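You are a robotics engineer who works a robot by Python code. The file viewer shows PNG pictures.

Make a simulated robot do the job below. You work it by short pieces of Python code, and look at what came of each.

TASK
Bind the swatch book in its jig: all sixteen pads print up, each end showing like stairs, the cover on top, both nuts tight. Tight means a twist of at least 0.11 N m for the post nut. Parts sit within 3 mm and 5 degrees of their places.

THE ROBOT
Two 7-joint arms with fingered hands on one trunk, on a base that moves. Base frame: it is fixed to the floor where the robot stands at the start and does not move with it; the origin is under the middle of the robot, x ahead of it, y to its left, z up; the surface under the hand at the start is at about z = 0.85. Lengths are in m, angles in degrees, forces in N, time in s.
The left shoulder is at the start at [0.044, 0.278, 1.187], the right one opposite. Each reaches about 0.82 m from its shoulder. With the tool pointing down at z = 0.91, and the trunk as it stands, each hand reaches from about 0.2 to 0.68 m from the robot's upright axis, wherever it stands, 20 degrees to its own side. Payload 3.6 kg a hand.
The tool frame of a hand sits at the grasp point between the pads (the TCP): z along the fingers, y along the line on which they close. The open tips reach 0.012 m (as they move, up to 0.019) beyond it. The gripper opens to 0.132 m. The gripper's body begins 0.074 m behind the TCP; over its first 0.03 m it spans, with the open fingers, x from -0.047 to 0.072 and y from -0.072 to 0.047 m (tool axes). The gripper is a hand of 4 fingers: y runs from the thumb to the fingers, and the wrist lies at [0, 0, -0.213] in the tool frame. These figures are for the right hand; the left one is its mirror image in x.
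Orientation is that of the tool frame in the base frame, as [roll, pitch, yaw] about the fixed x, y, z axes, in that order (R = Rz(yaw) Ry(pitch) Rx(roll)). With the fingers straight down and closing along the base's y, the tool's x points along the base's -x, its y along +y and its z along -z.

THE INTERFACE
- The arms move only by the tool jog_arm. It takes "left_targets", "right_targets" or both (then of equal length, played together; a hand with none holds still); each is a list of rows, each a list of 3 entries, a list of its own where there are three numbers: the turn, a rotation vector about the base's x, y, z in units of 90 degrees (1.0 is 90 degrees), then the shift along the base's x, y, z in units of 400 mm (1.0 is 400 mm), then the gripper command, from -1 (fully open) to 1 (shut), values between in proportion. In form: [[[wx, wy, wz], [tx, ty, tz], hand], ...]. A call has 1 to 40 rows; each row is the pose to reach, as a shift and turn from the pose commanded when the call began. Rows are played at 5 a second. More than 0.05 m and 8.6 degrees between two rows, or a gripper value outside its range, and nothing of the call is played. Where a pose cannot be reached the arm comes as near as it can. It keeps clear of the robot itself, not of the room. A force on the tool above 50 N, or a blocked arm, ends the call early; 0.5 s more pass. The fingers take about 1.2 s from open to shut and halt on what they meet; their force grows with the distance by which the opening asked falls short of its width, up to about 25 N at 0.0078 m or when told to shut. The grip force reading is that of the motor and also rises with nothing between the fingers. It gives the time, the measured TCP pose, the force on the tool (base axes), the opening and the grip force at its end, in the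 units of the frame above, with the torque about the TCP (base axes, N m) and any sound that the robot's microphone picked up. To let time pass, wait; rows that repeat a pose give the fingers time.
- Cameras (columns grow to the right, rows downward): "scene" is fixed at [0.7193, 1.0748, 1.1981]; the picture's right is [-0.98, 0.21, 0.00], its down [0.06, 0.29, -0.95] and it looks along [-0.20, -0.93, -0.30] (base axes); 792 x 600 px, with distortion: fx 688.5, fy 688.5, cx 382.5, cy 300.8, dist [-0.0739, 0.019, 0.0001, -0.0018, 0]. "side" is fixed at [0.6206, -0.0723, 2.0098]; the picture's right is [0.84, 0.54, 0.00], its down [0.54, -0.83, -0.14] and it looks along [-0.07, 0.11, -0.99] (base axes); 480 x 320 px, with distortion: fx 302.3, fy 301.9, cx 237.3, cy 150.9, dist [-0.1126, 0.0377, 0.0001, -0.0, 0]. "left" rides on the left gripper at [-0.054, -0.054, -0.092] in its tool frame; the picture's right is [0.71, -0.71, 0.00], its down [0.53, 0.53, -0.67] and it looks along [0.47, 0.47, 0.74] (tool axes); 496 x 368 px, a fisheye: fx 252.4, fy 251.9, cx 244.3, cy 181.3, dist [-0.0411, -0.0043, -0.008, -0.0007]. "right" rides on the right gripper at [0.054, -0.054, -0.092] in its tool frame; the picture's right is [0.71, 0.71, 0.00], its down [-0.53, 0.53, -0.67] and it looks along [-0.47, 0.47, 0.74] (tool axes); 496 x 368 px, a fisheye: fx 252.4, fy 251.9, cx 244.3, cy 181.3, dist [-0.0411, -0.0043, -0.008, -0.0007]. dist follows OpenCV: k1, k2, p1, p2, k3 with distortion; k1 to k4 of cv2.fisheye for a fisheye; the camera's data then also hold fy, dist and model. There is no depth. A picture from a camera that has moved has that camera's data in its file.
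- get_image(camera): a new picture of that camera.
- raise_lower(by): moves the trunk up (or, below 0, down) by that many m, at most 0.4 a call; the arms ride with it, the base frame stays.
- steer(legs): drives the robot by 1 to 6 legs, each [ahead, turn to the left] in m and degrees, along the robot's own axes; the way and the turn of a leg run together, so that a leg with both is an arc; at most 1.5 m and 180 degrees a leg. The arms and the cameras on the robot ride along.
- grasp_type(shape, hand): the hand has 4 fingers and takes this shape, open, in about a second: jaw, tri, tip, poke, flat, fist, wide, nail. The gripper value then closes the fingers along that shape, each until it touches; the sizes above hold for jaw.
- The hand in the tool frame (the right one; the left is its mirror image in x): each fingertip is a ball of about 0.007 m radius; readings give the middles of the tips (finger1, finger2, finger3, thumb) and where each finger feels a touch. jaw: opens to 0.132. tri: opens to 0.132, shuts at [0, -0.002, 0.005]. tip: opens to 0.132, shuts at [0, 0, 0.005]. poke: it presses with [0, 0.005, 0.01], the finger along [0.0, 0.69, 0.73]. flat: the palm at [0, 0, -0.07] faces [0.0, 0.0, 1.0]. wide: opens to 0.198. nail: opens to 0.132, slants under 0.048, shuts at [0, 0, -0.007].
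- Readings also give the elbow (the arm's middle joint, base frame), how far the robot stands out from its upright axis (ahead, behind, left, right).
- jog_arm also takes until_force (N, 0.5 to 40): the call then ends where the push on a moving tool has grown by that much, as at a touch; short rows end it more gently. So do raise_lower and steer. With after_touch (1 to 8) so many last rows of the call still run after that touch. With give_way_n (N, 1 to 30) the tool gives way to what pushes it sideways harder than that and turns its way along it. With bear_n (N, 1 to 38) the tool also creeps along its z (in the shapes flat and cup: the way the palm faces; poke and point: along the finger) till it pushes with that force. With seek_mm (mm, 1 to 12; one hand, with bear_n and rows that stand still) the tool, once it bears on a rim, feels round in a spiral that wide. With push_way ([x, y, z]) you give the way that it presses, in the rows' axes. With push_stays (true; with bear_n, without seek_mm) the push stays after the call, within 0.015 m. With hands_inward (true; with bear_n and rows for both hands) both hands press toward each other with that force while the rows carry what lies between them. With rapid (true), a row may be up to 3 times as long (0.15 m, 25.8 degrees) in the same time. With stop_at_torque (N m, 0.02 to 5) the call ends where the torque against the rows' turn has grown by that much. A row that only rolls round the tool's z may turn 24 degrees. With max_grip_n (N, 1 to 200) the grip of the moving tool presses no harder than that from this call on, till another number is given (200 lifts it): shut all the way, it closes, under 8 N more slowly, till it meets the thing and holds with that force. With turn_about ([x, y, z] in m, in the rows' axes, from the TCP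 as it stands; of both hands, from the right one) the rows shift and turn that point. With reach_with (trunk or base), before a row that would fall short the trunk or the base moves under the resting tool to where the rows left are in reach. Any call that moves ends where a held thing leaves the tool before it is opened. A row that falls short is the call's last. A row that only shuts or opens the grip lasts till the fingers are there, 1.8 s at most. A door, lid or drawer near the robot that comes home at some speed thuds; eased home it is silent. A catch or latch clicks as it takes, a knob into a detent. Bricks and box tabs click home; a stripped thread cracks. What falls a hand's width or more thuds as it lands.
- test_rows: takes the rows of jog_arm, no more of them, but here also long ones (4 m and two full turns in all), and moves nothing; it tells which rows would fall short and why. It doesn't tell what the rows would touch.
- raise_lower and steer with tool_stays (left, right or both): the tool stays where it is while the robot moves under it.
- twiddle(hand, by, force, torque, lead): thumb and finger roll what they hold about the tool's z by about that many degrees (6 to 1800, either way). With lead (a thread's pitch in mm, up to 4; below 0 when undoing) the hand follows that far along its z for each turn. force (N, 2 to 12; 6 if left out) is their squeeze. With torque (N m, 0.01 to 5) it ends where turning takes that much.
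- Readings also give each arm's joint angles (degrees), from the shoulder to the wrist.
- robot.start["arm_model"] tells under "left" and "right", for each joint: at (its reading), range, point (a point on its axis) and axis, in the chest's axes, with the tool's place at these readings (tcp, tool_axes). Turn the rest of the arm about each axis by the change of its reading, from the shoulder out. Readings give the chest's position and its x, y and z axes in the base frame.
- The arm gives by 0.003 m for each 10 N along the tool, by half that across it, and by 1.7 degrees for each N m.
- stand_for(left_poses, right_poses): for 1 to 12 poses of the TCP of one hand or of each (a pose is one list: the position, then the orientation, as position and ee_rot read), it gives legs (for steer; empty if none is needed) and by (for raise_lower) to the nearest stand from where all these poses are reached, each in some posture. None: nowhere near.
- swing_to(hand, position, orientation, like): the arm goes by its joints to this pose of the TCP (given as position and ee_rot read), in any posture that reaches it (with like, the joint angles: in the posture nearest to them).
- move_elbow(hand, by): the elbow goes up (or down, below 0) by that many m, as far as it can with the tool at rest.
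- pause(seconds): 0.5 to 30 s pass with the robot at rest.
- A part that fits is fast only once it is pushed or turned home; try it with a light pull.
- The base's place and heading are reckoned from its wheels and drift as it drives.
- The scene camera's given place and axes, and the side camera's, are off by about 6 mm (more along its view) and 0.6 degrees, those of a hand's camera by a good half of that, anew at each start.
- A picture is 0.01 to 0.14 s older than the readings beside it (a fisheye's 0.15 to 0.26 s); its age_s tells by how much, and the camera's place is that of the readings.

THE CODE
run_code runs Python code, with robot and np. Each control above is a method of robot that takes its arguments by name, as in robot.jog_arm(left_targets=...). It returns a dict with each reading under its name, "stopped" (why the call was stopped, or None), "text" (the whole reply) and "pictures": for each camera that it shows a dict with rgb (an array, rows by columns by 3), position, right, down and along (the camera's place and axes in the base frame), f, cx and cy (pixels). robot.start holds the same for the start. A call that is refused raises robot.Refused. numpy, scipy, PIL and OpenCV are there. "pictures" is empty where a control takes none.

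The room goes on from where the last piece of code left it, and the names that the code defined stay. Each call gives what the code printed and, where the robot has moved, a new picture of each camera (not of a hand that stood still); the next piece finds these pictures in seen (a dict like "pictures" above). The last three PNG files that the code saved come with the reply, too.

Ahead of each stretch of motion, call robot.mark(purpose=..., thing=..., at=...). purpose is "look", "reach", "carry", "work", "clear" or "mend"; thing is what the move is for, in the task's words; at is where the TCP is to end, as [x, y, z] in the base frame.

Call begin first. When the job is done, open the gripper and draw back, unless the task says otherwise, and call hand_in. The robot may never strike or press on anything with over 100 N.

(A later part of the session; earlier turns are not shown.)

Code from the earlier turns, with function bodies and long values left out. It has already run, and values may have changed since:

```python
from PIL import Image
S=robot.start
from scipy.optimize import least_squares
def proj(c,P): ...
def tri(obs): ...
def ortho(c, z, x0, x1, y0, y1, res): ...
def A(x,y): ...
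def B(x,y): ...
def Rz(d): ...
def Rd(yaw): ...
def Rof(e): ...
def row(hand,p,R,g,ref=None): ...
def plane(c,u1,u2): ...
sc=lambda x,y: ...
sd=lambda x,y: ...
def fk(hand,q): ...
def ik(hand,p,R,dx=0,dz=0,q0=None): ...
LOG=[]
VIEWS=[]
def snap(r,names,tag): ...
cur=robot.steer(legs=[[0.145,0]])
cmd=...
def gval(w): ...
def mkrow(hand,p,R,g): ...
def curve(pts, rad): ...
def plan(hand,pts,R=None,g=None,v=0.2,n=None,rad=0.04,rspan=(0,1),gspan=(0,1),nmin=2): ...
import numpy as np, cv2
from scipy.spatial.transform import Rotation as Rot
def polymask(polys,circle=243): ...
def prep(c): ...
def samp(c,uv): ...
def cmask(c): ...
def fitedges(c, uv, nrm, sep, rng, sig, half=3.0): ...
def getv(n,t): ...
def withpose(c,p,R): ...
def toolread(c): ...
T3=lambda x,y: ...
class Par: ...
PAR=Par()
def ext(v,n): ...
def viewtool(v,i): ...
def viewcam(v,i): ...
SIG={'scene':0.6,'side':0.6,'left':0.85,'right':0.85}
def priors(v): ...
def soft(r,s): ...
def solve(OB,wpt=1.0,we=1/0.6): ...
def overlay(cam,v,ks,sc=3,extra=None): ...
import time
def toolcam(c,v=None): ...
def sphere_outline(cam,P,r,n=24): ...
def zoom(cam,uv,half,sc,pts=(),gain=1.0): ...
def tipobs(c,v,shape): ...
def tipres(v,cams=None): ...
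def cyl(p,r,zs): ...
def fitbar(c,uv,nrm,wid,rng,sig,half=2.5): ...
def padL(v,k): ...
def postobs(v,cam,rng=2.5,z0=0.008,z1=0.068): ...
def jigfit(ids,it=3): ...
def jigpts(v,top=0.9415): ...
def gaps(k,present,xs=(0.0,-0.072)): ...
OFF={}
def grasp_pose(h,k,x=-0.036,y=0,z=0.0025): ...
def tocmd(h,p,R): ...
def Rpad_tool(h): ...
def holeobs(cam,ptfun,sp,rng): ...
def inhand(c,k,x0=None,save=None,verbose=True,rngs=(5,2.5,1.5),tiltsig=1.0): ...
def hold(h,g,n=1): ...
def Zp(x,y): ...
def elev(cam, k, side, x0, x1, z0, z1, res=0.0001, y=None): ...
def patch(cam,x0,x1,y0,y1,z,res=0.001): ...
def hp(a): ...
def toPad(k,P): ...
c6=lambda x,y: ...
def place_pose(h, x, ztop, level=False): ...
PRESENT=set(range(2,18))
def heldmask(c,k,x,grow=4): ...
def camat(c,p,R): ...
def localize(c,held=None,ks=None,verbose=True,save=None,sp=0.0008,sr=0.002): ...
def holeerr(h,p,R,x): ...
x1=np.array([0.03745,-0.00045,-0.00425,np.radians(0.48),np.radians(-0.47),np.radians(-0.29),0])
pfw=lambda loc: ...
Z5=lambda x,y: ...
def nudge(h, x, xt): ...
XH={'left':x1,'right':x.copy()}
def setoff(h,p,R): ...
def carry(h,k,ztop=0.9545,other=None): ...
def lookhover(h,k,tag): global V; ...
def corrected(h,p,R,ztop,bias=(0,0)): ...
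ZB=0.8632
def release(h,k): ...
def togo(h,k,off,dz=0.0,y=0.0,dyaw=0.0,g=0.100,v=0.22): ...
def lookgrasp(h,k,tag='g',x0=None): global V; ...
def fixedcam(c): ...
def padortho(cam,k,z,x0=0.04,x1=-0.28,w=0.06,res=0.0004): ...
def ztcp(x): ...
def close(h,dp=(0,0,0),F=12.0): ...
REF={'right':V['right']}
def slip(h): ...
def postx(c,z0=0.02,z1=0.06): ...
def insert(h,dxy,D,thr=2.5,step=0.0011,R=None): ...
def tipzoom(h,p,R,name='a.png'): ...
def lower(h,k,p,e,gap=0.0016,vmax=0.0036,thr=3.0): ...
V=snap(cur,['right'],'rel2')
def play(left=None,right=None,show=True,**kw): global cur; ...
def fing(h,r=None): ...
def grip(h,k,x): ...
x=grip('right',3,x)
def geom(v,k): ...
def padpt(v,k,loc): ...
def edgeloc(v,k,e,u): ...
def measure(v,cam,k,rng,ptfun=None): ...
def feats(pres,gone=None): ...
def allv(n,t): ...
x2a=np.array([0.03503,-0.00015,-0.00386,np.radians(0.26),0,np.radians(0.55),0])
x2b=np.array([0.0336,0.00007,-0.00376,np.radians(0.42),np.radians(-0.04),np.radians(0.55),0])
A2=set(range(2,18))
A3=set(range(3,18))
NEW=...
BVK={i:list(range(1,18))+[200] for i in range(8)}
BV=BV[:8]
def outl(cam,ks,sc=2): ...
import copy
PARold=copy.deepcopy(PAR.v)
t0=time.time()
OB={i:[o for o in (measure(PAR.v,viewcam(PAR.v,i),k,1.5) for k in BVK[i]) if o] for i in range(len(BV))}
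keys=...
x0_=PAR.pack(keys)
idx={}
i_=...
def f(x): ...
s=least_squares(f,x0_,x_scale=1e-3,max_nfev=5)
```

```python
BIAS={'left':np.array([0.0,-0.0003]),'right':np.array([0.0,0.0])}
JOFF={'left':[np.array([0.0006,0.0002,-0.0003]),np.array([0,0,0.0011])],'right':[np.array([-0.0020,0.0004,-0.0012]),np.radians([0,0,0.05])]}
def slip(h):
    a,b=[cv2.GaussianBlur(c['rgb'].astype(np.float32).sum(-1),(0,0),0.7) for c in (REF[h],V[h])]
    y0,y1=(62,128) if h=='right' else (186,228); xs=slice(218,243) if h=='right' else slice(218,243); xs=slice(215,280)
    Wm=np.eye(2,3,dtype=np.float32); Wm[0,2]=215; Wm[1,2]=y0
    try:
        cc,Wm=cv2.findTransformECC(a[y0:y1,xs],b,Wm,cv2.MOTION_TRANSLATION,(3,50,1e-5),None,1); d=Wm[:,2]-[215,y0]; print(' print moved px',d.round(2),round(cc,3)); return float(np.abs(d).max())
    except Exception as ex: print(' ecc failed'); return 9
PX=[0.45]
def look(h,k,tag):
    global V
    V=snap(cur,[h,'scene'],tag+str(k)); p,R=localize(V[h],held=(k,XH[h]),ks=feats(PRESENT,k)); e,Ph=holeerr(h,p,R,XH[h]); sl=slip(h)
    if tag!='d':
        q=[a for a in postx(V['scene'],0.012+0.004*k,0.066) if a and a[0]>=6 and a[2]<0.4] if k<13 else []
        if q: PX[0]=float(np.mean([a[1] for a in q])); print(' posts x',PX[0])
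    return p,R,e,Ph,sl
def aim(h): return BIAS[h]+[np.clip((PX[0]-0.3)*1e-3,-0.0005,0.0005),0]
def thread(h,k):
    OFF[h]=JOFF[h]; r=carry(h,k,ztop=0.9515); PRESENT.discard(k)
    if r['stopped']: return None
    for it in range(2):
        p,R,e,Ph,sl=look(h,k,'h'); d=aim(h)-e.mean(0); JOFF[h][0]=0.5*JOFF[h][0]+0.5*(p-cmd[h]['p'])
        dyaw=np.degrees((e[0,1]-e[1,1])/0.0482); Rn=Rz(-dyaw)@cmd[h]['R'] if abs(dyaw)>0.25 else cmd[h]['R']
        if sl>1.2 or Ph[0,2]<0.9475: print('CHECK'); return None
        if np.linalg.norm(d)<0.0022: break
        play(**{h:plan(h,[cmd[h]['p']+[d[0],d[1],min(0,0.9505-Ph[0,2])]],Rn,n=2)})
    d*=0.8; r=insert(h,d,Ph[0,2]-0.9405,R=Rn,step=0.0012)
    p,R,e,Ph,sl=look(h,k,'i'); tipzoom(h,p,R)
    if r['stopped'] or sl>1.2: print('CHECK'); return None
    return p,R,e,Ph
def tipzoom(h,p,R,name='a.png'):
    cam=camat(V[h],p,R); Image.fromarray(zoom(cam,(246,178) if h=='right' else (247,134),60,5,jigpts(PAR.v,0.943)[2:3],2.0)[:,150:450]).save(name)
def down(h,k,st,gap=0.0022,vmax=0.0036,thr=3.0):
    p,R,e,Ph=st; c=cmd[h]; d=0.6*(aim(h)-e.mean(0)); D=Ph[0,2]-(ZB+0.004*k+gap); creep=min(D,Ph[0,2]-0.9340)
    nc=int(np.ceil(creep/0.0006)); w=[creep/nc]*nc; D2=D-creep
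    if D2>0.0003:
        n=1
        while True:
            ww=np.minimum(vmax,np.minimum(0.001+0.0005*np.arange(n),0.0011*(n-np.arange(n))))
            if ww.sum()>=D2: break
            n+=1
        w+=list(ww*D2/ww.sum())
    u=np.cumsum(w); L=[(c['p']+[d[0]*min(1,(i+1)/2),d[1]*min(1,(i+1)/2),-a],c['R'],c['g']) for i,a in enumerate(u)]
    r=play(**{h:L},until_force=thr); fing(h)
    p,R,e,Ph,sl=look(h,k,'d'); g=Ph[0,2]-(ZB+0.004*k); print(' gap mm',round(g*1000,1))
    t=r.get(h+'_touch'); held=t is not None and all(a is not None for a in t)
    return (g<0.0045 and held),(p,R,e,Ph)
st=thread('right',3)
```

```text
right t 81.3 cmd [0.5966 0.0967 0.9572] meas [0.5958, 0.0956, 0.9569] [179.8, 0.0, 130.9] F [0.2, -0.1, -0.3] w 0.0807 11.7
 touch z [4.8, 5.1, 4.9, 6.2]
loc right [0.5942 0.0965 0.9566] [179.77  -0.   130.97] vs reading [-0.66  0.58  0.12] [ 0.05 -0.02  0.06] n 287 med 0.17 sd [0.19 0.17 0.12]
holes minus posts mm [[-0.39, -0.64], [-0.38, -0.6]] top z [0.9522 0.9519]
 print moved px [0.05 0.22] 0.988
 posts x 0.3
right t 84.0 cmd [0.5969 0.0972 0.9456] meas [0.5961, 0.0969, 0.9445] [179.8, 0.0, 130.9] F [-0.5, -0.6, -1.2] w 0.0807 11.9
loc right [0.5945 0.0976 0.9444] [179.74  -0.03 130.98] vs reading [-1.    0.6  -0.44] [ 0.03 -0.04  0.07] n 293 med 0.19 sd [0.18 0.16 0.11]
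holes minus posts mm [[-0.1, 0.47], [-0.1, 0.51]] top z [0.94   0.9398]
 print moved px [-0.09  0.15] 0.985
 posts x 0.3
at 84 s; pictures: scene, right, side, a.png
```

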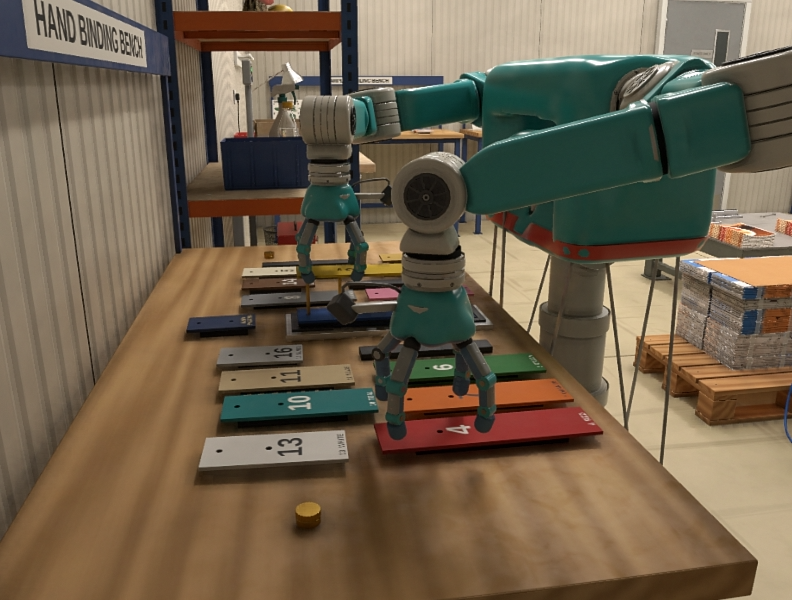

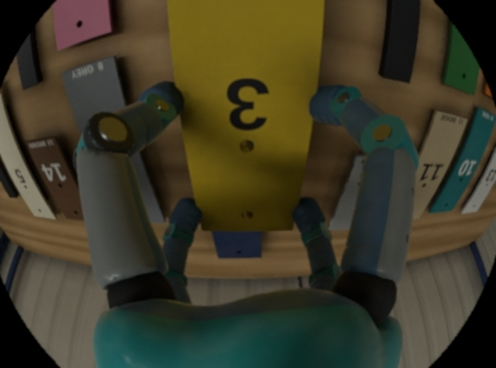

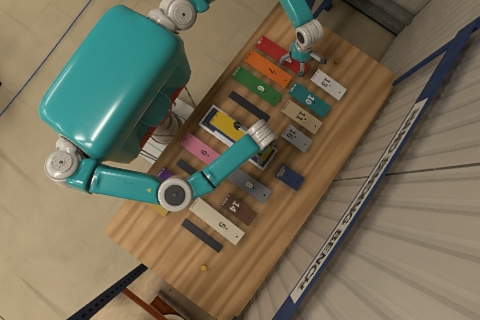

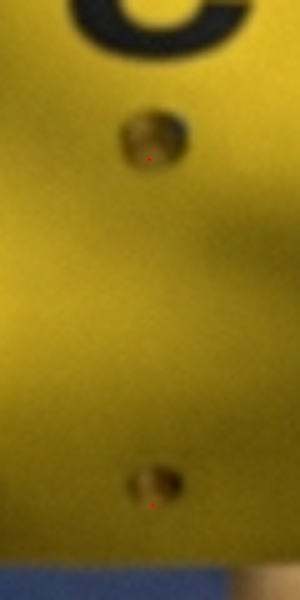

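```python
ZG=0.0046
def goto_local(h,k,off=None,**kw):
    # short approach from a hover straight down to the grasp pose
    p,R=tocmd(h,*grasp_pose(h,k,z=ZG)); p0=cmd[h]['p']
    return plan(h,[np.r_[p[:2],p[2]+0.6*(p0[2]-p[2])],p],R,v=0.1,rad=0.01)
ok,st=down('right',3,st)
if ok:
    zo=(st[0]-cmd['right']['p'])[2]; release('right',3)
    pl_,Rl_=viewtool(PAR.v,10); setoff('left',pl_,Rl_); print('left off',OFF['left'][0])
    Lr=togo('right',5,(-1.2,-0.5,zo*1000)); Ll=goto_local('left',4)
    robot.mark(purpose='reach',thing='pad 4 (left hand) and pad 5 (right hand)',at=[float(a) for a in Ll[-1][0]])
    r=play(left=[(cmd['left']['p'],cmd['left']['R'],cmd['left']['g'])]*(len(Lr)-len(Ll))+Ll,right=Lr)
    x=lookgrasp('left',4); x=grip('left',4,x)
```

```text
right t 90.7 cmd [0.597  0.0969 0.8829] meas [0.5959, 0.0972, 0.8814] [179.8, 0.1, 130.7] F [-0.5, -0.6, -0.1] w 0.0809 11.9
 touch z [4.8, 4.8, 4.9, 5.9]
loc right [0.5955 0.0973 0.8825] [179.77   0.05 130.86] vs reading [-0.05  0.18  0.59] [-0.01  0.01  0.05] n 267 med 0.26 sd [0.19 0.11 0.09]
holes minus posts mm [[0.91, 0.13], [0.92, 0.26]] top z [0.8781 0.8779]
 print moved px [0.06 0.09] 0.987
 gap mm 2.9
right t 92.0 cmd [0.597  0.0969 0.8829] meas [0.5957, 0.0973, 0.8816] [179.8, 0.1, 130.7] F [-0.9, 0.2, 0.5] w 0.1 0.0
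left off [-0.      0.0008  0.0022]
left t 95.7 cmd [0.5486 0.4753 0.865 ] meas [0.5476, 0.4753, 0.8635] [179.9, -0.1, -137.8] F [0.1, -0.3, -0.3] w 0.0985 0.0
right t 95.7 cmd [ 0.6774 -0.2139  0.8675] meas [0.6764, -0.2142, 0.8646] [-180.0, 0.2, 129.9] F [-0.4, 1.2, -0.1] w 0.0999 0.1
inhand left 4 hole0 mm [36.88 -0.29 -2.51] rot [ 0.33 -0.4   0.11] r 3.1 {'e0': (36, -0.15, 0.26), 'e2': (34, 0.09, 0.13), 'e3': (38, 0.09, 0.14), 'h0': (20, -0.06, 0.19), 'h1': (20, 0.32, 0.4)}
left t 96.2 cmd [0.5486 0.4753 0.867 ] meas [0.55, 0.4748, 0.8657] [179.9, -0.1, -137.8] F [0.1, -0.2, -1.1] w 0.0985 0.1
inhand left 4 hole0 mm [37.13 -0.2  -0.72] rot [ 0.31 -0.4   0.1 ] r 2.98 {'e0': (37, -0.18, 0.32), 'e2': (34, 0.08, 0.11), 'e3': (37, 0.13, 0.2), 'h0': (20, -0.17, 0.54), 'h1': (20, 0.22, 0.56)}
left t 96.9 cmd [0.5486 0.4753 0.871 ] meas [0.549, 0.4742, 0.8692] [179.9, -0.1, -137.9] F [-0.5, 1.0, 0.0] w 0.0985 0.1
inhand left 4 hole0 mm [36.3  -0.51 -5.25] rot [ 0.39 -0.37  0.1 ] r 3.1 {'e0': (35, 0.02, 0.29), 'e2': (37, 0.05, 0.15), 'e3': (41, 0.08, 0.17), 'h0': (20, -0.06, 0.11), 'h1': (20, 0.18, 0.24)}
left t 97.6 cmd [0.5486 0.4753 0.8702] meas [0.5469, 0.475, 0.8699] [179.9, -0.1, -137.9] F [-0.5, 0.7, -0.2] w 0.0985 0.1
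inhand left 4 hole0 mm [36.73  0.16 -5.89] rot [ 1.42 -0.35  0.17] r 3.03 {'e0': (33, -0.16, 0.3), 'e2': (35, 0.09, 0.13), 'e3': (41, 0.1, 0.24), 'h0': (20, -0.03, 0.41), 'h1': (20, 0.09, 0.47)}
NOT CLOSED
at 98 s; pictures: scene, right, left, side, a.png
```

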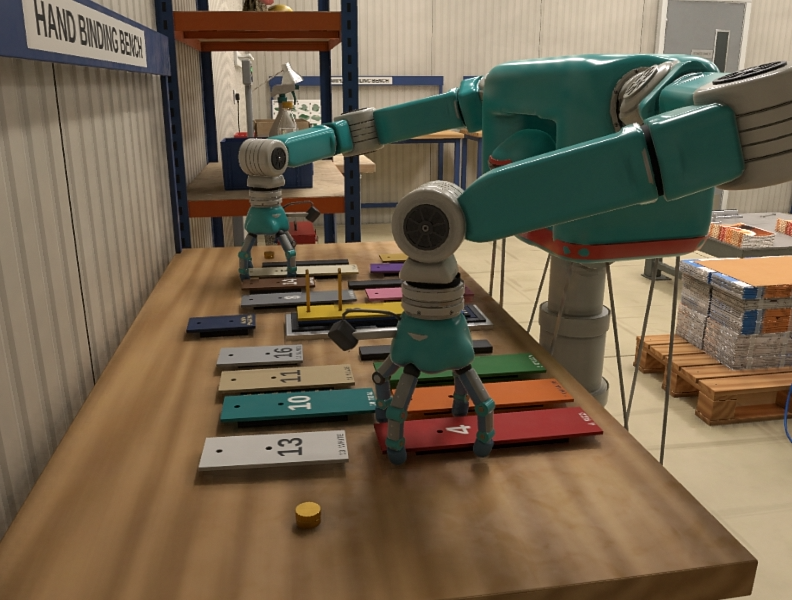

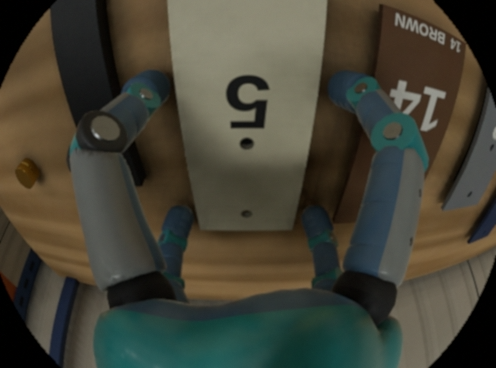

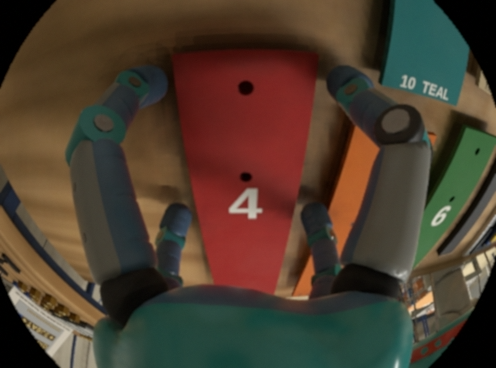

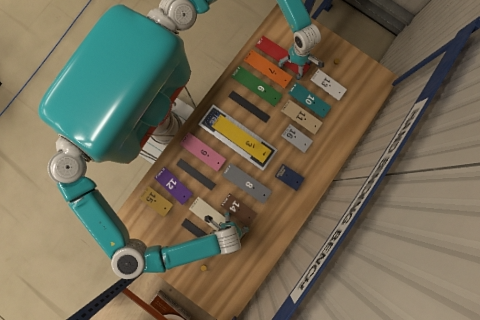

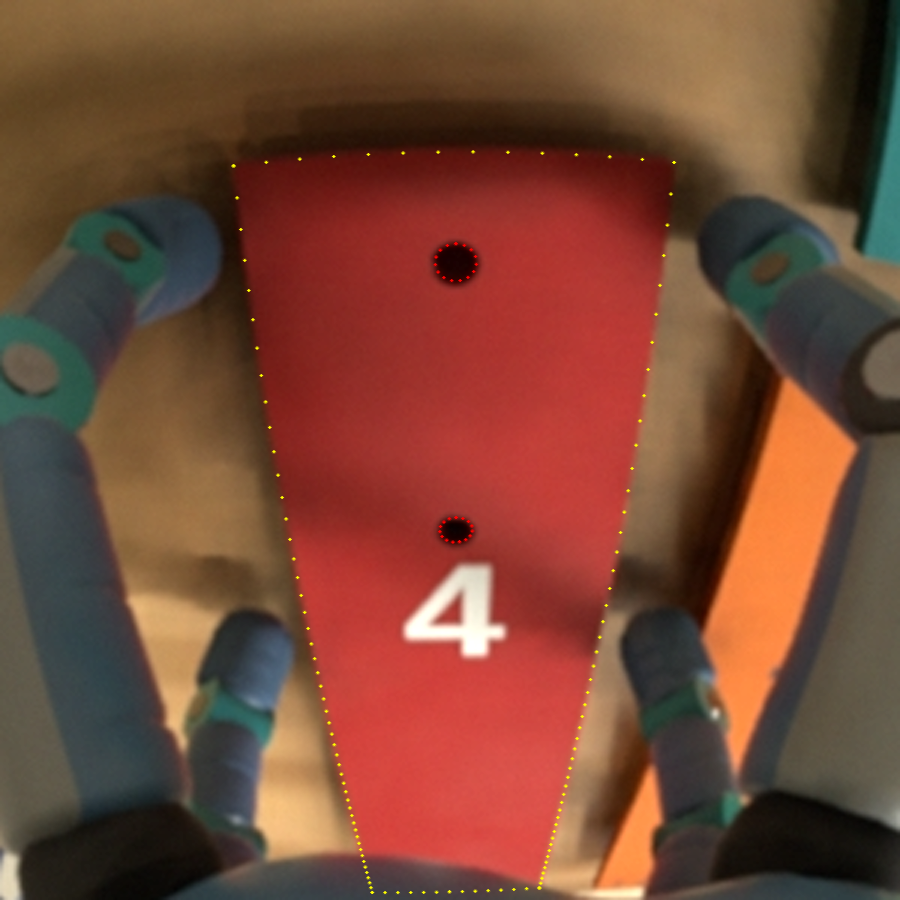

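```python
print(PAR.v['view',10]*1000, BV[10]['tr'][0], cmd['left']['p'])
for c in [getv('left','pre2')]+allv('left','g4'):
    zr=toolread(c)[0][2]; print('--',c['tag'],'reading z',zr.round(4),'expected top',((0.8636-zr)*1000).round(1))
    x=np.array([0.0365,0,0.8636-zr,0.005,-0.007,0,0])
    for it in range(2): x=inhand(c,4,x0=x,rngs=(3,1.5,1.5),verbose=it==1)
    localize(c,ks=[k for k in feats(PRESENT) if k!=4],sp=0.002)
    localize(c,ks=[4],sp=0.003)
```

```text
[ 0.7524 -0.1602  3.5083 -1.2607  0.4676  1.0851] [0.5478 0.4772 0.8963] [0.5486 0.4753 0.8702]
-- pre2 reading z 0.8963 expected top -32.7
inhand left 4 hole0 mm [ 36.24  -0.97 -37.19] rot [ 1.14 -0.36  0.11] r 3.05 {'e0': (27, -0.01, 0.07), 'e1': (4, -0.53, 0.46), 'e2': (56, 0.07, 0.14), 'e3': (56, 0.06, 0.1), 'h0': (20, -0.04, 0.13), 'h1': (20, 0.08, 0.25)}
loc left [0.5487 0.4771 0.9   ] [ 179.83   -0.21 -137.8 ] vs reading [ 0.87 -0.06  3.76] [-0.04  0.02  0.05] n 141 med 0.07 sd [0.3  0.18 0.5 ]
loc left [0.5486 0.4769 0.9001] [ 179.81   -0.18 -137.77] vs reading [ 0.81 -0.21  3.83] [-0.    0.01  0.08] n 143 med 0.1 sd [0.11 0.1  0.23]
-- g4 reading z 0.863 expected top 0.6
inhand left 4 hole0 mm [36.89 -0.29 -2.49] rot [ 0.35 -0.42  0.1 ] r 3.1 {'e0': (37, -0.15, 0.26), 'e2': (34, 0.09, 0.12), 'e3': (38, 0.1, 0.14), 'h0': (20, -0.06, 0.19), 'h1': (20, 0.32, 0.41)}
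loc left [0.5481 0.4766 0.8656] [ 179.84   -0.21 -137.75] vs reading [0.19 1.18 2.59] [-0.08  0.09  0.08] n 122 med 0.15 sd [0.27 0.26 0.47]
loc left [0.5478 0.4764 0.8655] [ 179.81   -0.12 -137.77] vs reading [-0.16  0.95  2.44] [0.01 0.05 0.06] n 108 med 0.12 sd [0.08 0.06 0.18]
-- g4 reading z 0.865 expected top -1.4
inhand left 4 hole0 mm [37.13 -0.2  -0.69] rot [ 0.31 -0.42  0.1 ] r 2.98 {'e0': (37, -0.17, 0.32), 'e2': (34, 0.1, 0.11), 'e3': (37, 0.14, 0.2), 'h0': (20, -0.17, 0.53), 'h1': (20, 0.22, 0.55)}
loc left [0.5483 0.4766 0.8639] [ 179.85   -0.16 -137.76] vs reading [-1.1   1.01 -1.08] [-0.04  0.1   0.08] n 118 med 0.16 sd [0.27 0.27 0.48]
loc left [0.5494 0.4762 0.8637] [ 179.86   -0.09 -137.79] vs reading [ 0.03  0.65 -1.3 ] [0.   0.04 0.05] n 69 med 0.09 sd [3.   0.15 0.18]
-- g4 reading z 0.8685 expected top -4.9
inhand left 4 hole0 mm [36.3  -0.52 -5.25] rot [ 0.4  -0.36  0.1 ] r 3.1 {'e0': (35, 0.01, 0.29), 'e2': (37, 0.05, 0.15), 'e3': (41, 0.07, 0.17), 'h0': (20, -0.06, 0.1), 'h1': (20, 0.18, 0.24)}
loc left [0.5484 0.474  0.8675] [ 179.87   -0.1  -137.9 ] vs reading [-0.46 -0.41 -1.06] [0.01 0.02 0.  ] n 88 med 0.11 sd [0.35 0.39 0.58]
loc left [0.5484 0.4766 0.8681] [ 179.86   -0.11 -137.8 ] vs reading [-0.4   2.11 -0.4 ] [0.01 0.04 0.11] n 111 med 0.13 sd [0.08 0.06 0.19]
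-- g4 reading z 0.8689 expected top -5.3
inhand left 4 hole0 mm [36.74  0.14 -5.9 ] rot [ 1.66 -0.35  0.17] r 3.03 {'e0': (33, -0.14, 0.28), 'e2': (35, 0.1, 0.13), 'e3': (41, 0.07, 0.24), 'h0': (20, -0.07, 0.43), 'h1': (20, 0.1, 0.49)}
loc left [0.5486 0.4761 0.8691] [ 179.85   -0.18 -137.81] vs reading [1.46 1.01 0.14] [-0.05  0.09  0.09] n 120 med 0.14 sd [0.29 0.25 0.48]
loc left [0.5479 0.4758 0.8689] [ 179.86   -0.11 -137.84] vs reading [ 0.73  0.75 -0.05] [-0.01  0.03  0.06] n 113 med 0.18 sd [0.09 0.06 0.19]
at 98 s; pictures: none, as the robot has not moved
```

```python
g_=robot.get_image(camera='left'); print([k for k in g_ if k!='pictures'],g_['text'][:200])
c=dict(g_['pictures']['left']); c.update(name='left',tag='g4x',tp=np.array(cur['left_position']),te=np.array(cur['left_ee_rot']),tips=np.array(cur['left_fingertips'])); print(c['age_s'],c['position'],V['left']['position'],V['left']['age_s'])
x=inhand(c,4,x0=np.array([0.0365,0,-0.005,0.005,-0.007,0,0])); localize(c,ks=[k for k in feats(PRESENT) if k!=4],sp=0.002)
print([(v_['tag'],v_['age_s']) for v_ in VIEWS if v_['name']=='left'][-6:])
```

```text
['stopped', 'text', 'taken'] taken
0.202 [0.6235 0.4712 0.9602] [0.6235 0.4712 0.9602] 0.202
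inhand left 4 hole0 mm [36.61  0.21 -5.93] rot [ 0.86 -0.35  0.13] r 3.05 {'e0': (20, -0.4, 0.37), 'e2': (35, 0.08, 0.14), 'e3': (39, 0.11, 0.2), 'h0': (20, -0.06, 0.26), 'h1': (20, 0.19, 0.36)}
loc left [0.5486 0.4761 0.8691] [ 179.85   -0.18 -137.8 ] vs reading [1.41 1.02 0.15] [-0.05  0.09  0.09] n 119 med 0.13 sd [0.29 0.25 0.48]
[('pre2', 0.182), ('watch', 0.193), ('g4', 0.185), ('g4', 0.202), ('g4', 0.202), ('g4', 0.202)]
at 98 s; pictures: none, as the robot has not moved
```

```python
_play=play
def play(left=None,right=None,settle=2,**kw):
    n=max(len(L) for L in (left,right) if L); k=min(settle,40-n)
    ext_=lambda L:None if not L else list(L)+[L[-1]]*(n-len(L)+k)
    return _play(left=ext_(left),right=ext_(right),**kw)
def close(h,dp=(0,0,0),F=12.0):
    c=cmd[h]; p=c['p']+dp; R=c['R']
    L=([(p,R,c['g'])] if np.linalg.norm(dp)>0 else [])+[(p,R,gval(w)) for w in (0.086,0.080,0.073)]
    r=play(**{h:L},max_grip_n=F,settle=1); fing(h); return r
def grip(h,k,x,dz=None):
    if dz is None:
        dz=ztcp(x)+0.0045
        if abs(dz)>0.002:
            c=cmd[h]; play(**{h:plan(h,[c['p']+[0,0,dz]],n=2)}); x=lookgrasp(h,k,'g',x0=x+[0,0,-dz,0,0,0,0]); dz=ztcp(x)+0.0045
            if abs(dz)>0.002: print('NOT CLOSED'); return None
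        if abs(dz)<0.0005: dz=0
    r=close(h,np.array([0,0,dz])); x0=x.copy(); x0[1:]=[0,-0.0044,0.005,x[4],0,0]
    x=lookgrasp(h,k,'c',x0=x0); XH[h]=x.copy(); REF[h]=V[h]
    t=r.get(h+'_touch'); ok=(not r['stopped']) and t is not None and all(a is not None and a[2]>0.003 for a in t) and abs(x[3])<0.03 and abs(x[4])<0.025 and -0.006<ztcp(x)<-0.003
    print('grip ok' if ok else 'GRIP DOUBTFUL'); return x if ok else None
def lookgrasp(h,k,tag='g',x0=None,save=None):
    global V
    V=snap(cur,[h],tag+str(k))
    if x0 is None: x0=np.array([0.036,0,0.8636-toolread(V[h])[0][2],0.004,-0.007 if h=='left' else 0,0,0])
    x=inhand(V[h],k,x0=x0,verbose=False,rngs=(5,2.5),tiltsig=0.4); x0=np.array(x0,float); x0[[0,1,2,5]]=x[[0,1,2,5]]
    return inhand(V[h],k,x0=x0,save=save,rngs=(2,1.5),tiltsig=0.4)
x=grip('left',4,np.array([0.0366,0,-0.0052,0.005,-0.007,0,0]),dz=-0.0007)
print(toolread(V['left'])[0])
x5=lookgrasp('right',5)
```

```text
left t 99.5 cmd [0.5486 0.4753 0.8695] meas [0.5482, 0.4757, 0.869] [180.0, -0.1, -137.8] F [0.3, 0.1, -0.5] w 0.0812 11.7
 touch z [5.6, 5.4, 4.5, 5.1]
inhand left 4 hole0 mm [37.55 -1.   -5.05] rot [ 0.25 -0.31 -0.46] r 3.05 {'e0': (35, -0.45, 0.5), 'e2': (35, 0.18, 0.22), 'e3': (39, 0.14, 0.18), 'h0': (20, -0.05, 0.31), 'h1': (20, 0.3, 0.35)}
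grip ok
[0.5483 0.4762 0.8679]
inhand right 5 hole0 mm [35.63 -0.86 -3.7 ] rot [ 0.2   0.16 -0.01] r 3.0 {'e0': (21, -0.04, 0.08), 'e2': (41, -0.02, 0.09), 'e3': (38, 0.01, 0.1), 'h0': (20, -0.31, 0.26), 'h1': (20, 0.14, 0.15)}
at 100 s; pictures: scene, left, side
```

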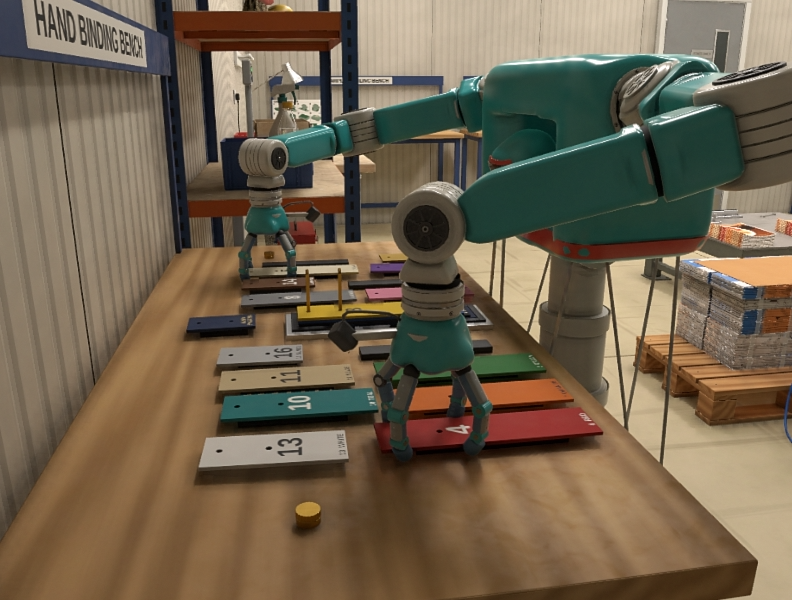

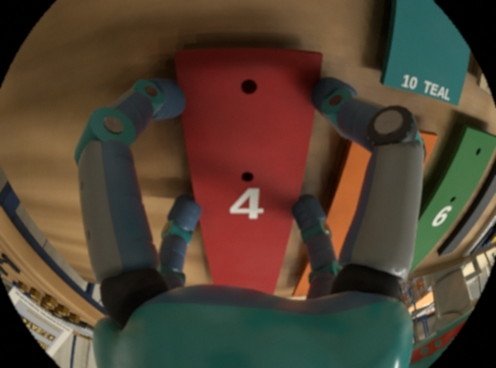

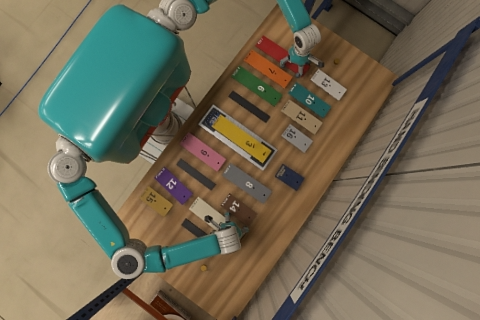

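```python
JOFF['left'][0]=np.array([0.0003,0.0003,-0.0012])
st=thread('left',4)
```

```text
left t 103.8 cmd [0.5942 0.0968 0.9577] meas [0.5937, 0.0957, 0.955] [179.8, 0.0, -138.3] F [-0.6, 0.5, -0.8] w 0.0807 12.1
 touch z [5.6, 4.7, 4.6, 5.6]
loc left [0.5942 0.0956 0.9557] [ 179.83   -0.07 -138.33] vs reading [0.41 0.21 0.85] [-0.06  0.02 -0.04] n 275 med 0.16 sd [0.25 0.15 0.11]
holes minus posts mm [[-0.37, -1.76], [-0.36, -1.47]] top z [0.9505 0.9504]
 print moved px [ 0.19 -0.57] 0.99
 posts x 0.455
left t 106.7 cmd [0.5946 0.0979 0.9478] meas [0.5935, 0.0972, 0.9479] [179.8, 0.0, -138.3] F [-0.5, -0.5, -1.0] w 0.08 12.2
loc left [0.5941 0.0968 0.9463] [ 179.82   -0.08 -138.34] vs reading [ 0.3  -0.77 -0.22] [-0.05  0.07 -0.02] n 271 med 0.14 sd [0.24 0.15 0.11]
holes minus posts mm [[-0.46, -0.54], [-0.44, -0.23]] top z [0.9411 0.941 ]
 print moved px [-0.08 -0.6 ] 0.988
 posts x 0.455
at 107 s; pictures: scene, left, side, a.png
```

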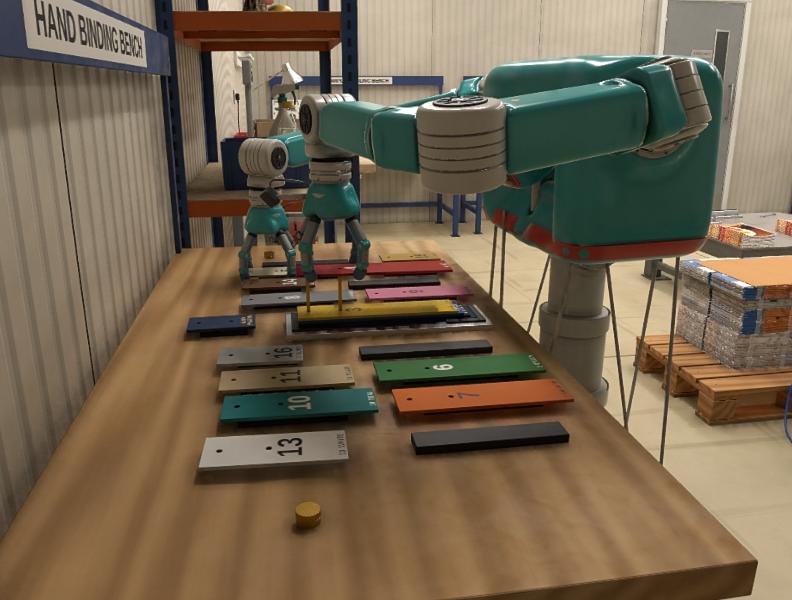

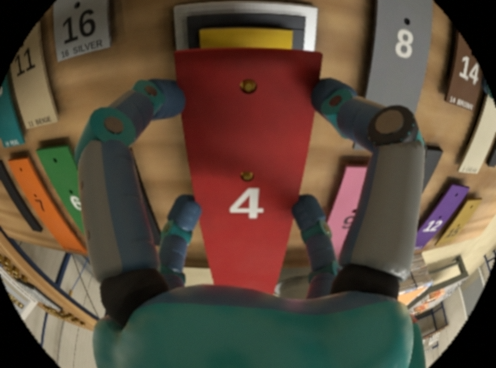

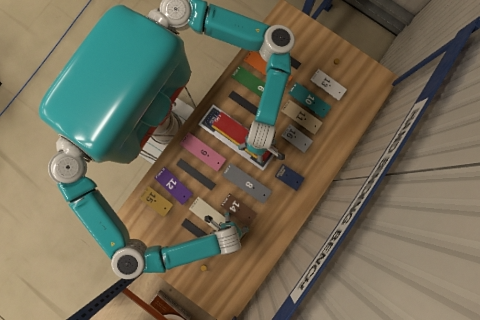

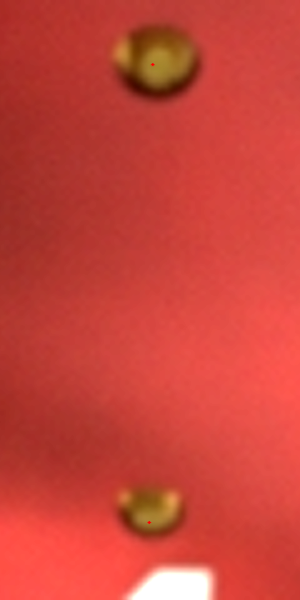

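```python
GOFF={'left':[0.3,0.5,-1.6],'right':[-1.3,-0.3,-1.2]}
def finish(h,k,st,kn,**kw):
    ok,s2=down(h,k,st)
    if not ok: print('NOT DOWN'); return False,s2
    p_=s2[0]; release(h,k)
    if kn: play(**{h:togo(h,kn,GOFF[h],**kw)})
    return True,s2
def take(h,k):
    robot.mark(purpose='reach',thing='pad %d'%k if k<17 else 'cover',at=[float(a) for a in cmd[h]['p']])
    x=lookgrasp(h,k)
    if abs(x[1])>0.003 or abs(x[5])>0.04 or abs(x[0]-0.036)>0.004: print('OFF PLACE'); return None
    GOFF[h][2]=0.5*GOFF[h][2]+0.5*(0.8625-ztcp(x)-cmd[h]['p'][2])*1000
    if grip(h,k,x) is None: return None
    return thread(h,k)
ok,s2=finish('left',4,st,6)
st=take('right',5) if ok else None
```

```text
left t 109.1 cmd [0.595  0.098  0.9425] meas [0.5947, 0.097, 0.943] [179.7, 0.0, -137.8] F [1.1, 0.0, 1.5] w 0.08 12.1
STOPPED stopped in row 10 (left hand): the force on the tool changed by as much as was asked; the commanded pose now lies on the row's line, as far along as the tool got
 touch z [5.2, 4.7, 5.2, 5.1]
loc left [0.595  0.0974 0.9431] [ 179.77   -0.12 -137.87] vs reading [ 0.17 -0.3   0.54] [-0.08  0.06 -0.02] n 277 med 0.16 sd [0.23 0.15 0.11]
holes minus posts mm [[0.41, 0.31], [0.4, 0.21]] top z [0.9379 0.9378]
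 print moved px [-0.03 -0.4 ] 0.989
 gap mm 58.7
NOT DOWN
at 109 s; pictures: scene, left, side
```

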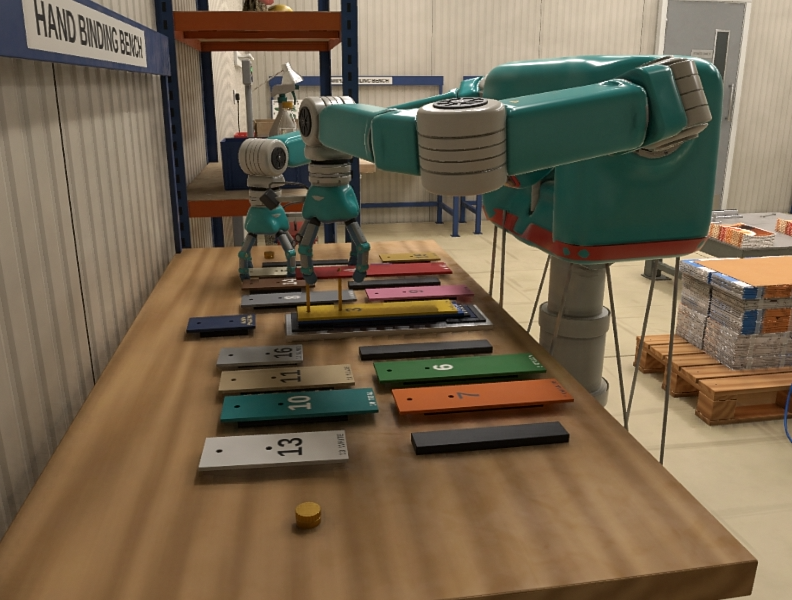

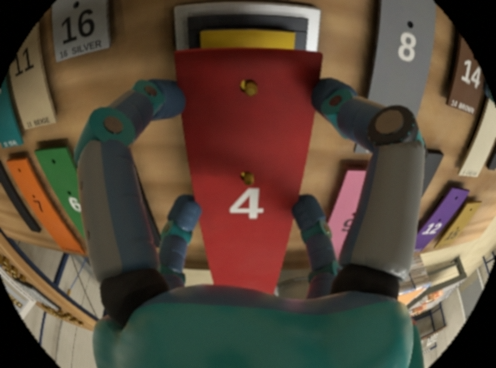

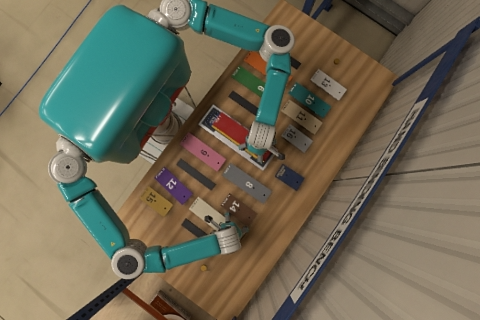

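```python
BIAS['left']=np.array([-0.00045,-0.00045])
def down(h,k,st,gap=0.0022,vmax=0.0036,thr=2.5,gain=0.7):
    for attempt in range(4):
        p,R,e,Ph=st; c=cmd[h]; d=(gain if attempt==0 and Ph[0,2]>0.939 else 0.9)*(aim(h)-e.mean(0)); D=Ph[0,2]-(ZB+0.004*k+gap); creep=max(min(D,Ph[0,2]-0.9345),0)
        nc=int(np.ceil(creep/0.0006)); w=([0,0] if Ph[0,2]<0.939 else [])+([creep/nc]*nc if nc else []); D2=D-creep
        if D2>0.0003:
            n=1
            while True:
                ww=np.minimum(vmax,np.minimum(0.001+0.0005*np.arange(n),0.0011*(n-np.arange(n))))
                if ww.sum()>=D2: break
                n+=1
            w+=list(ww*D2/ww.sum())
        u=np.cumsum(w); L=[(c['p']+[d[0]*min(1,(i+1)/2),d[1]*min(1,(i+1)/2),-a],c['R'],c['g']) for i,a in enumerate(u)]
        r=play(**{h:L},until_force=thr,settle=1); fing(h)
        p,R,e,Ph,sl=look(h,k,'d'); g=Ph[0,2]-(ZB+0.004*k); print(' gap mm',round(g*1000,1)); st=(p,R,e,Ph)
        t=r.get(h+'_touch'); held=t is not None and all(a is not None for a in t)
        if not held or sl>2.0: return False,st
        if g<0.0045 and (k<16 or Ph[0,2]<0.9365): return True,st
        if not r['stopped']: return False,st
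    return False,st
ok,s2=finish('left',4,s2,6)
st=take('right',5) if ok else None
```

```text
left t 111.1 cmd [0.5947 0.0976 0.9425] meas [0.5945, 0.0969, 0.943] [179.7, 0.0, -137.8] F [-0.4, 0.7, -0.5] w 0.08 12.2
STOPPED stopped in row 7 (left hand): the force on the tool changed by as much as was asked; the commanded pose now lies on the row's line, as far along as the tool got
 touch z [4.7, 4.7, 5.1, 5.4]
loc left [0.5948 0.0972 0.9429] [ 179.75   -0.12 -137.86] vs reading [ 0.18 -0.28  0.38] [-0.07  0.08 -0.02] n 276 med 0.15 sd [0.23 0.15 0.11]
holes minus posts mm [[0.26, 0.19], [0.25, 0.09]] top z [0.9377 0.9376]
 print moved px [-0.22 -0.42] 0.989
 gap mm 58.5
left t 117.2 cmd [0.5942 0.0971 0.8862] meas [0.5942, 0.0949, 0.887] [179.7, 0.0, -137.8] F [0.3, -1.0, -1.2] w 0.0797 11.8
 touch z [5.0, 4.6, 5.1, 5.1]
loc left [0.5937 0.0961 0.8861] [ 179.76   -0.19 -137.78] vs reading [ 0.15  0.35 -0.62] [-0.12  0.12  0.05] n 306 med 0.16 sd [0.19 0.09 0.08]
holes minus posts mm [[-0.87, -0.95], [-0.88, -1.12]] top z [0.8808 0.8808]
 print moved px [ 0.62 -0.57] 0.556
 gap mm 1.6
left t 118.9 cmd [0.5942 0.0971 0.8862] meas [0.5943, 0.0949, 0.8873] [179.7, -0.1, -137.8] F [0.7, -0.3, -0.2] w 0.1 0.0
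left t 122.2 cmd [0.5177 0.3115 0.8687] meas [0.5187, 0.3109, 0.8684] [-179.9, 0.0, -138.7] F [-0.3, 0.0, -0.4] w 0.1 0.1
inhand right 5 hole0 mm [35.7  -0.82 -3.7 ] rot [ 0.2   0.18 -0.01] r 3.02 {'e0': (21, 0.0, 0.08), 'e2': (41, -0.02, 0.11), 'e3': (38, -0.0, 0.11), 'h0': (20, -0.24, 0.21), 'h1': (20, 0.16, 0.19)}
right t 124.2 cmd [ 0.6774 -0.2139  0.8684] meas [0.6759, -0.2129, 0.8672] [-180.0, 0.2, 129.9] F [-0.6, 0.1, 0.4] w 0.0797 12.2
 touch z [5.1, 5.3, 5.7, 4.7]
inhand right 5 hole0 mm [35.21 -0.08 -4.15] rot [0.33 0.   0.61] r 3.0 {'e0': (21, -0.07, 0.2), 'e2': (38, -0.02, 0.2), 'e3': (37, 0.03, 0.23), 'h0': (20, -0.25, 0.3), 'h1': (20, 0.14, 0.2)}
grip ok
right t 128.1 cmd [0.5991 0.0967 0.9566] meas [0.598, 0.0964, 0.9554] [-180.0, 0.3, 131.0] F [0.1, -0.1, 0.4] w 0.0797 11.8
 touch z [5.0, 4.8, 5.1, 5.2]
loc right [0.5972 0.0964 0.9547] [-179.96    0.24  130.97] vs reading [-0.69  0.16 -0.23] [ 0.03 -0.    0.01] n 239 med 0.16 sd [0.19 0.18 0.13]
holes minus posts mm [[0.33, -0.32], [0.33, -0.34]] top z [0.9507 0.9505]
 print moved px [-0.08  0.13] 0.988
 posts x 0.3
right t 131.0 cmd [0.5988 0.0969 0.9464] meas [0.5988, 0.0975, 0.9464] [-180.0, 0.3, 131.0] F [-0.6, 0.6, -1.0] w 0.0797 11.5
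loc right [0.5967 0.0984 0.946 ] [-179.92    0.2   130.98] vs reading [-1.12  0.23 -0.02] [ 0.05 -0.    0.01] n 234 med 0.16 sd [0.18 0.17 0.13]
holes minus posts mm [[-0.14, 1.66], [-0.14, 1.63]] top z [0.9419 0.9418]
 print moved px [-0.13  0.11] 0.987
 posts x 0.45
at 131 s; pictures: scene, right, left, side, a.png
```

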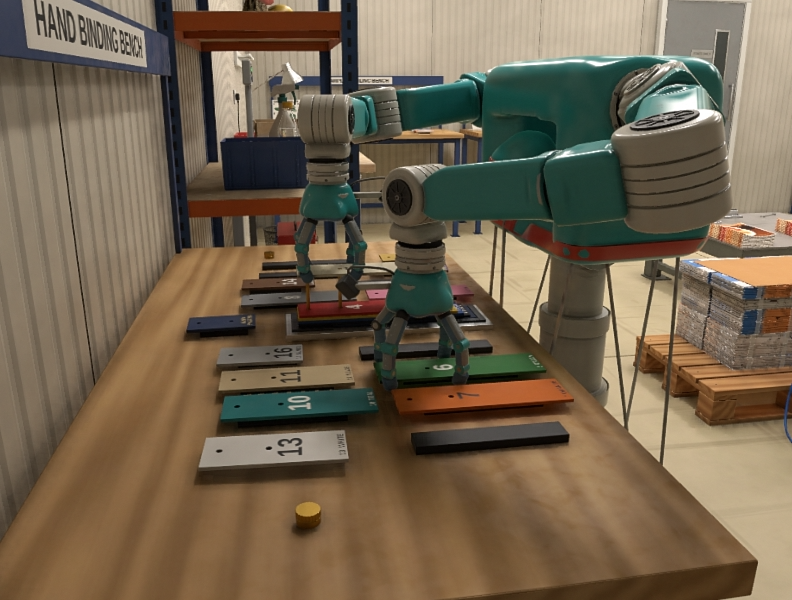

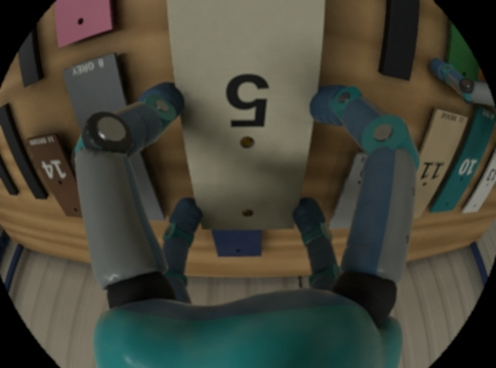

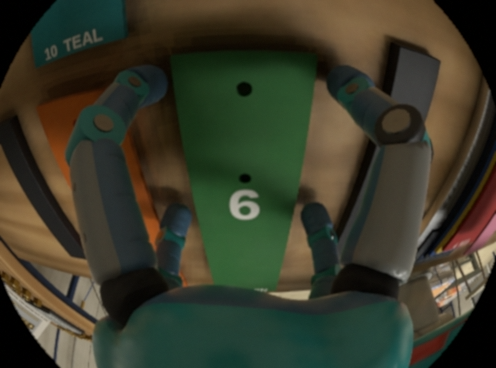

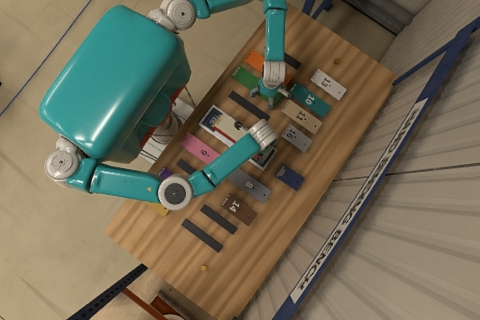

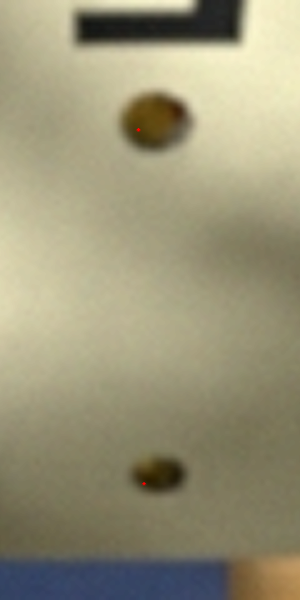

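```python
import re
def _play(left=None,right=None,show=True,**kw):
    global cur
    PL={h:list(L) for h,L in (('left',left),('right',right)) if L}
    n=max(len(L) for L in PL.values()); args={}
    for h,L in PL.items():
        L+= [L[-1]]*(n-len(L)); args[h+'_targets']=[mkrow(h,*x) for x in L]
    r=robot.jog_arm(**args,**kw); cur=r; LOG.append(r)
    for h,L in PL.items():
        if not r['stopped']: cmd[h]=dict(p=np.array(L[-1][0]),R=L[-1][1],g=L[-1][2])
        elif "row's line" in r['stopped']:
            i=min(max(int(re.search(r'row (\d+)',r['stopped']).group(1))-2,0),len(L)-1)
            cmd[h]=dict(p=np.r_[L[i][0][:2],r[h+'_position'][2]+0.0003],R=L[i][1],g=L[-1][2])
        else: cmd[h]=dict(p=np.array(r[h+'_position']),R=Rof(r[h+'_ee_rot']),g=L[-1][2])
        if show: print(h,'t',r['clock'],'cmd',cmd[h]['p'],'meas',r[h+'_position'],r[h+'_ee_rot'],'F',r.get(h+'_mean force',r[h+'_force']),'w',r[h+'_grip_width'],r[h+'_gripper_force'])
    if r['stopped']: print('STOPPED',r['stopped'][:75])
    extra=[l for l in r['text'].split('\n') if l.split(':')[0] not in S and not any(w in l for w in('joints allow','_touch','mean force','stopped in'))]
    if extra: print(extra)
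    return r
BIAS['right']=np.array([0,0.0006])
ok,s2=finish('right',5,st,8)
BIAS['right']=np.array([0,0.0002])
st=take('left',6) if ok else None
```

```text
right t 133.4 cmd [0.599  0.0962 0.9427] meas [0.5959, 0.0981, 0.9424] [-179.9, 0.3, 131.0] F [0.2, 0.7, 2.1] w 0.0796 12.3
STOPPED stopped in row 10 (right hand): the force on the tool changed by as much as
 touch z [4.9, 4.9, 4.6, 4.8]
loc right [0.5961 0.0979 0.9423] [-179.89    0.22  130.96] vs reading [-0.61 -0.39 -0.05] [ 0.02 -0.01  0.03] n 230 med 0.16 sd [0.18 0.18 0.13]
holes minus posts mm [[-0.8, 1.09], [-0.8, 1.08]] top z [0.9382 0.9382]
 print moved px [-0.1   0.55] 0.987
 gap mm 55.0
right t 139.5 cmd [0.5999 0.0958 0.8899] meas [0.5989, 0.0971, 0.8893] [-179.9, 0.3, 131.0] F [-0.2, 0.1, 0.5] w 0.0798 11.7
 touch z [5.0, 4.9, 4.5, 5.0]
loc right [0.5976 0.0973 0.889 ] [-179.85    0.21  131.  ] vs reading [-1.39  0.28 -0.65] [-0.03  0.03  0.05] n 252 med 0.26 sd [0.19 0.12 0.09]
holes minus posts mm [[0.73, 0.52], [0.73, 0.47]] top z [0.8849 0.8848]
 print moved px [0.2  0.19] 0.985
 gap mm 1.7
right t 141.1 cmd [0.5999 0.0958 0.8899] meas [0.5989, 0.0971, 0.8892] [-179.9, 0.3, 131.0] F [0.02, 0.02, 0.37] w 0.101 0.1
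right t 143.8 cmd [ 0.6818 -0.0317  0.8684] meas [0.6818, -0.0293, 0.8674] [179.9, 0.3, 133.0] F [-0.04, -0.28, -0.02] w 0.101 0.1
inhand left 6 hole0 mm [36.41  0.91 -4.49] rot [ 0.36 -0.36  0.32] r 3.08 {'e0': (35, -0.11, 0.34), 'e2': (34, 0.11, 0.15), 'e3': (43, 0.11, 0.2), 'h0': (20, 0.03, 0.31), 'h1': (20, 0.02, 0.27)}
left t 145.6 cmd [0.5177 0.3115 0.8687] meas [0.518, 0.3095, 0.8689] [-179.9, 0.1, -138.7] F [-0.03, -0.08, 0.12] w 0.0809 11.9
 touch z [5.1, 5.2, 4.4, 5.4]
inhand left 6 hole0 mm [36.67 -1.15 -4.44] rot [ 0.8  -0.26 -0.58] r 3.1 {'e0': (36, -0.11, 0.22), 'e2': (33, 0.1, 0.2), 'e3': (37, 0.14, 0.2), 'h0': (20, -0.07, 0.16), 'h1': (20, 0.16, 0.29)}
grip ok
left t 148.3 cmd [0.5953 0.0976 0.9576] meas [0.5961, 0.0972, 0.9562] [-179.9, 0.0, -138.3] F [-0.06, -0.17, -0.63] w 0.0809 12.0
 touch z [5.4, 4.5, 4.5, 5.8]
loc left [0.5966 0.0973 0.9562] [-179.89   -0.02 -138.35] vs reading [-0.03 -0.63 -0.01] [-0.03  0.03 -0.04] n 218 med 0.15 sd [0.22 0.17 0.14]
holes minus posts mm [[1.16, -0.18], [1.18, 0.22]] top z [0.9518 0.9515]
 print moved px [ 0.04 -0.36] 0.993
 posts x 0.91
left t 151.4 cmd [0.5944 0.0973 0.9463] meas [0.5954, 0.0961, 0.946] [-179.9, 0.1, -137.9] F [0.18, 0.13, -0.23] w 0.0808 11.5
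loc left [0.5949 0.0962 0.9455] [-179.85   -0.08 -137.87] vs reading [-0.45 -0.93 -0.06] [-0.08  0.07 -0.  ] n 206 med 0.15 sd [0.22 0.16 0.14]
holes minus posts mm [[-0.48, -1.03], [-0.48, -1.03]] top z [0.9411 0.9408]
 print moved px [ 0.01 -0.38] 0.993
 posts x 0.91
at 151 s; pictures: scene, right, left, side, a.png
```

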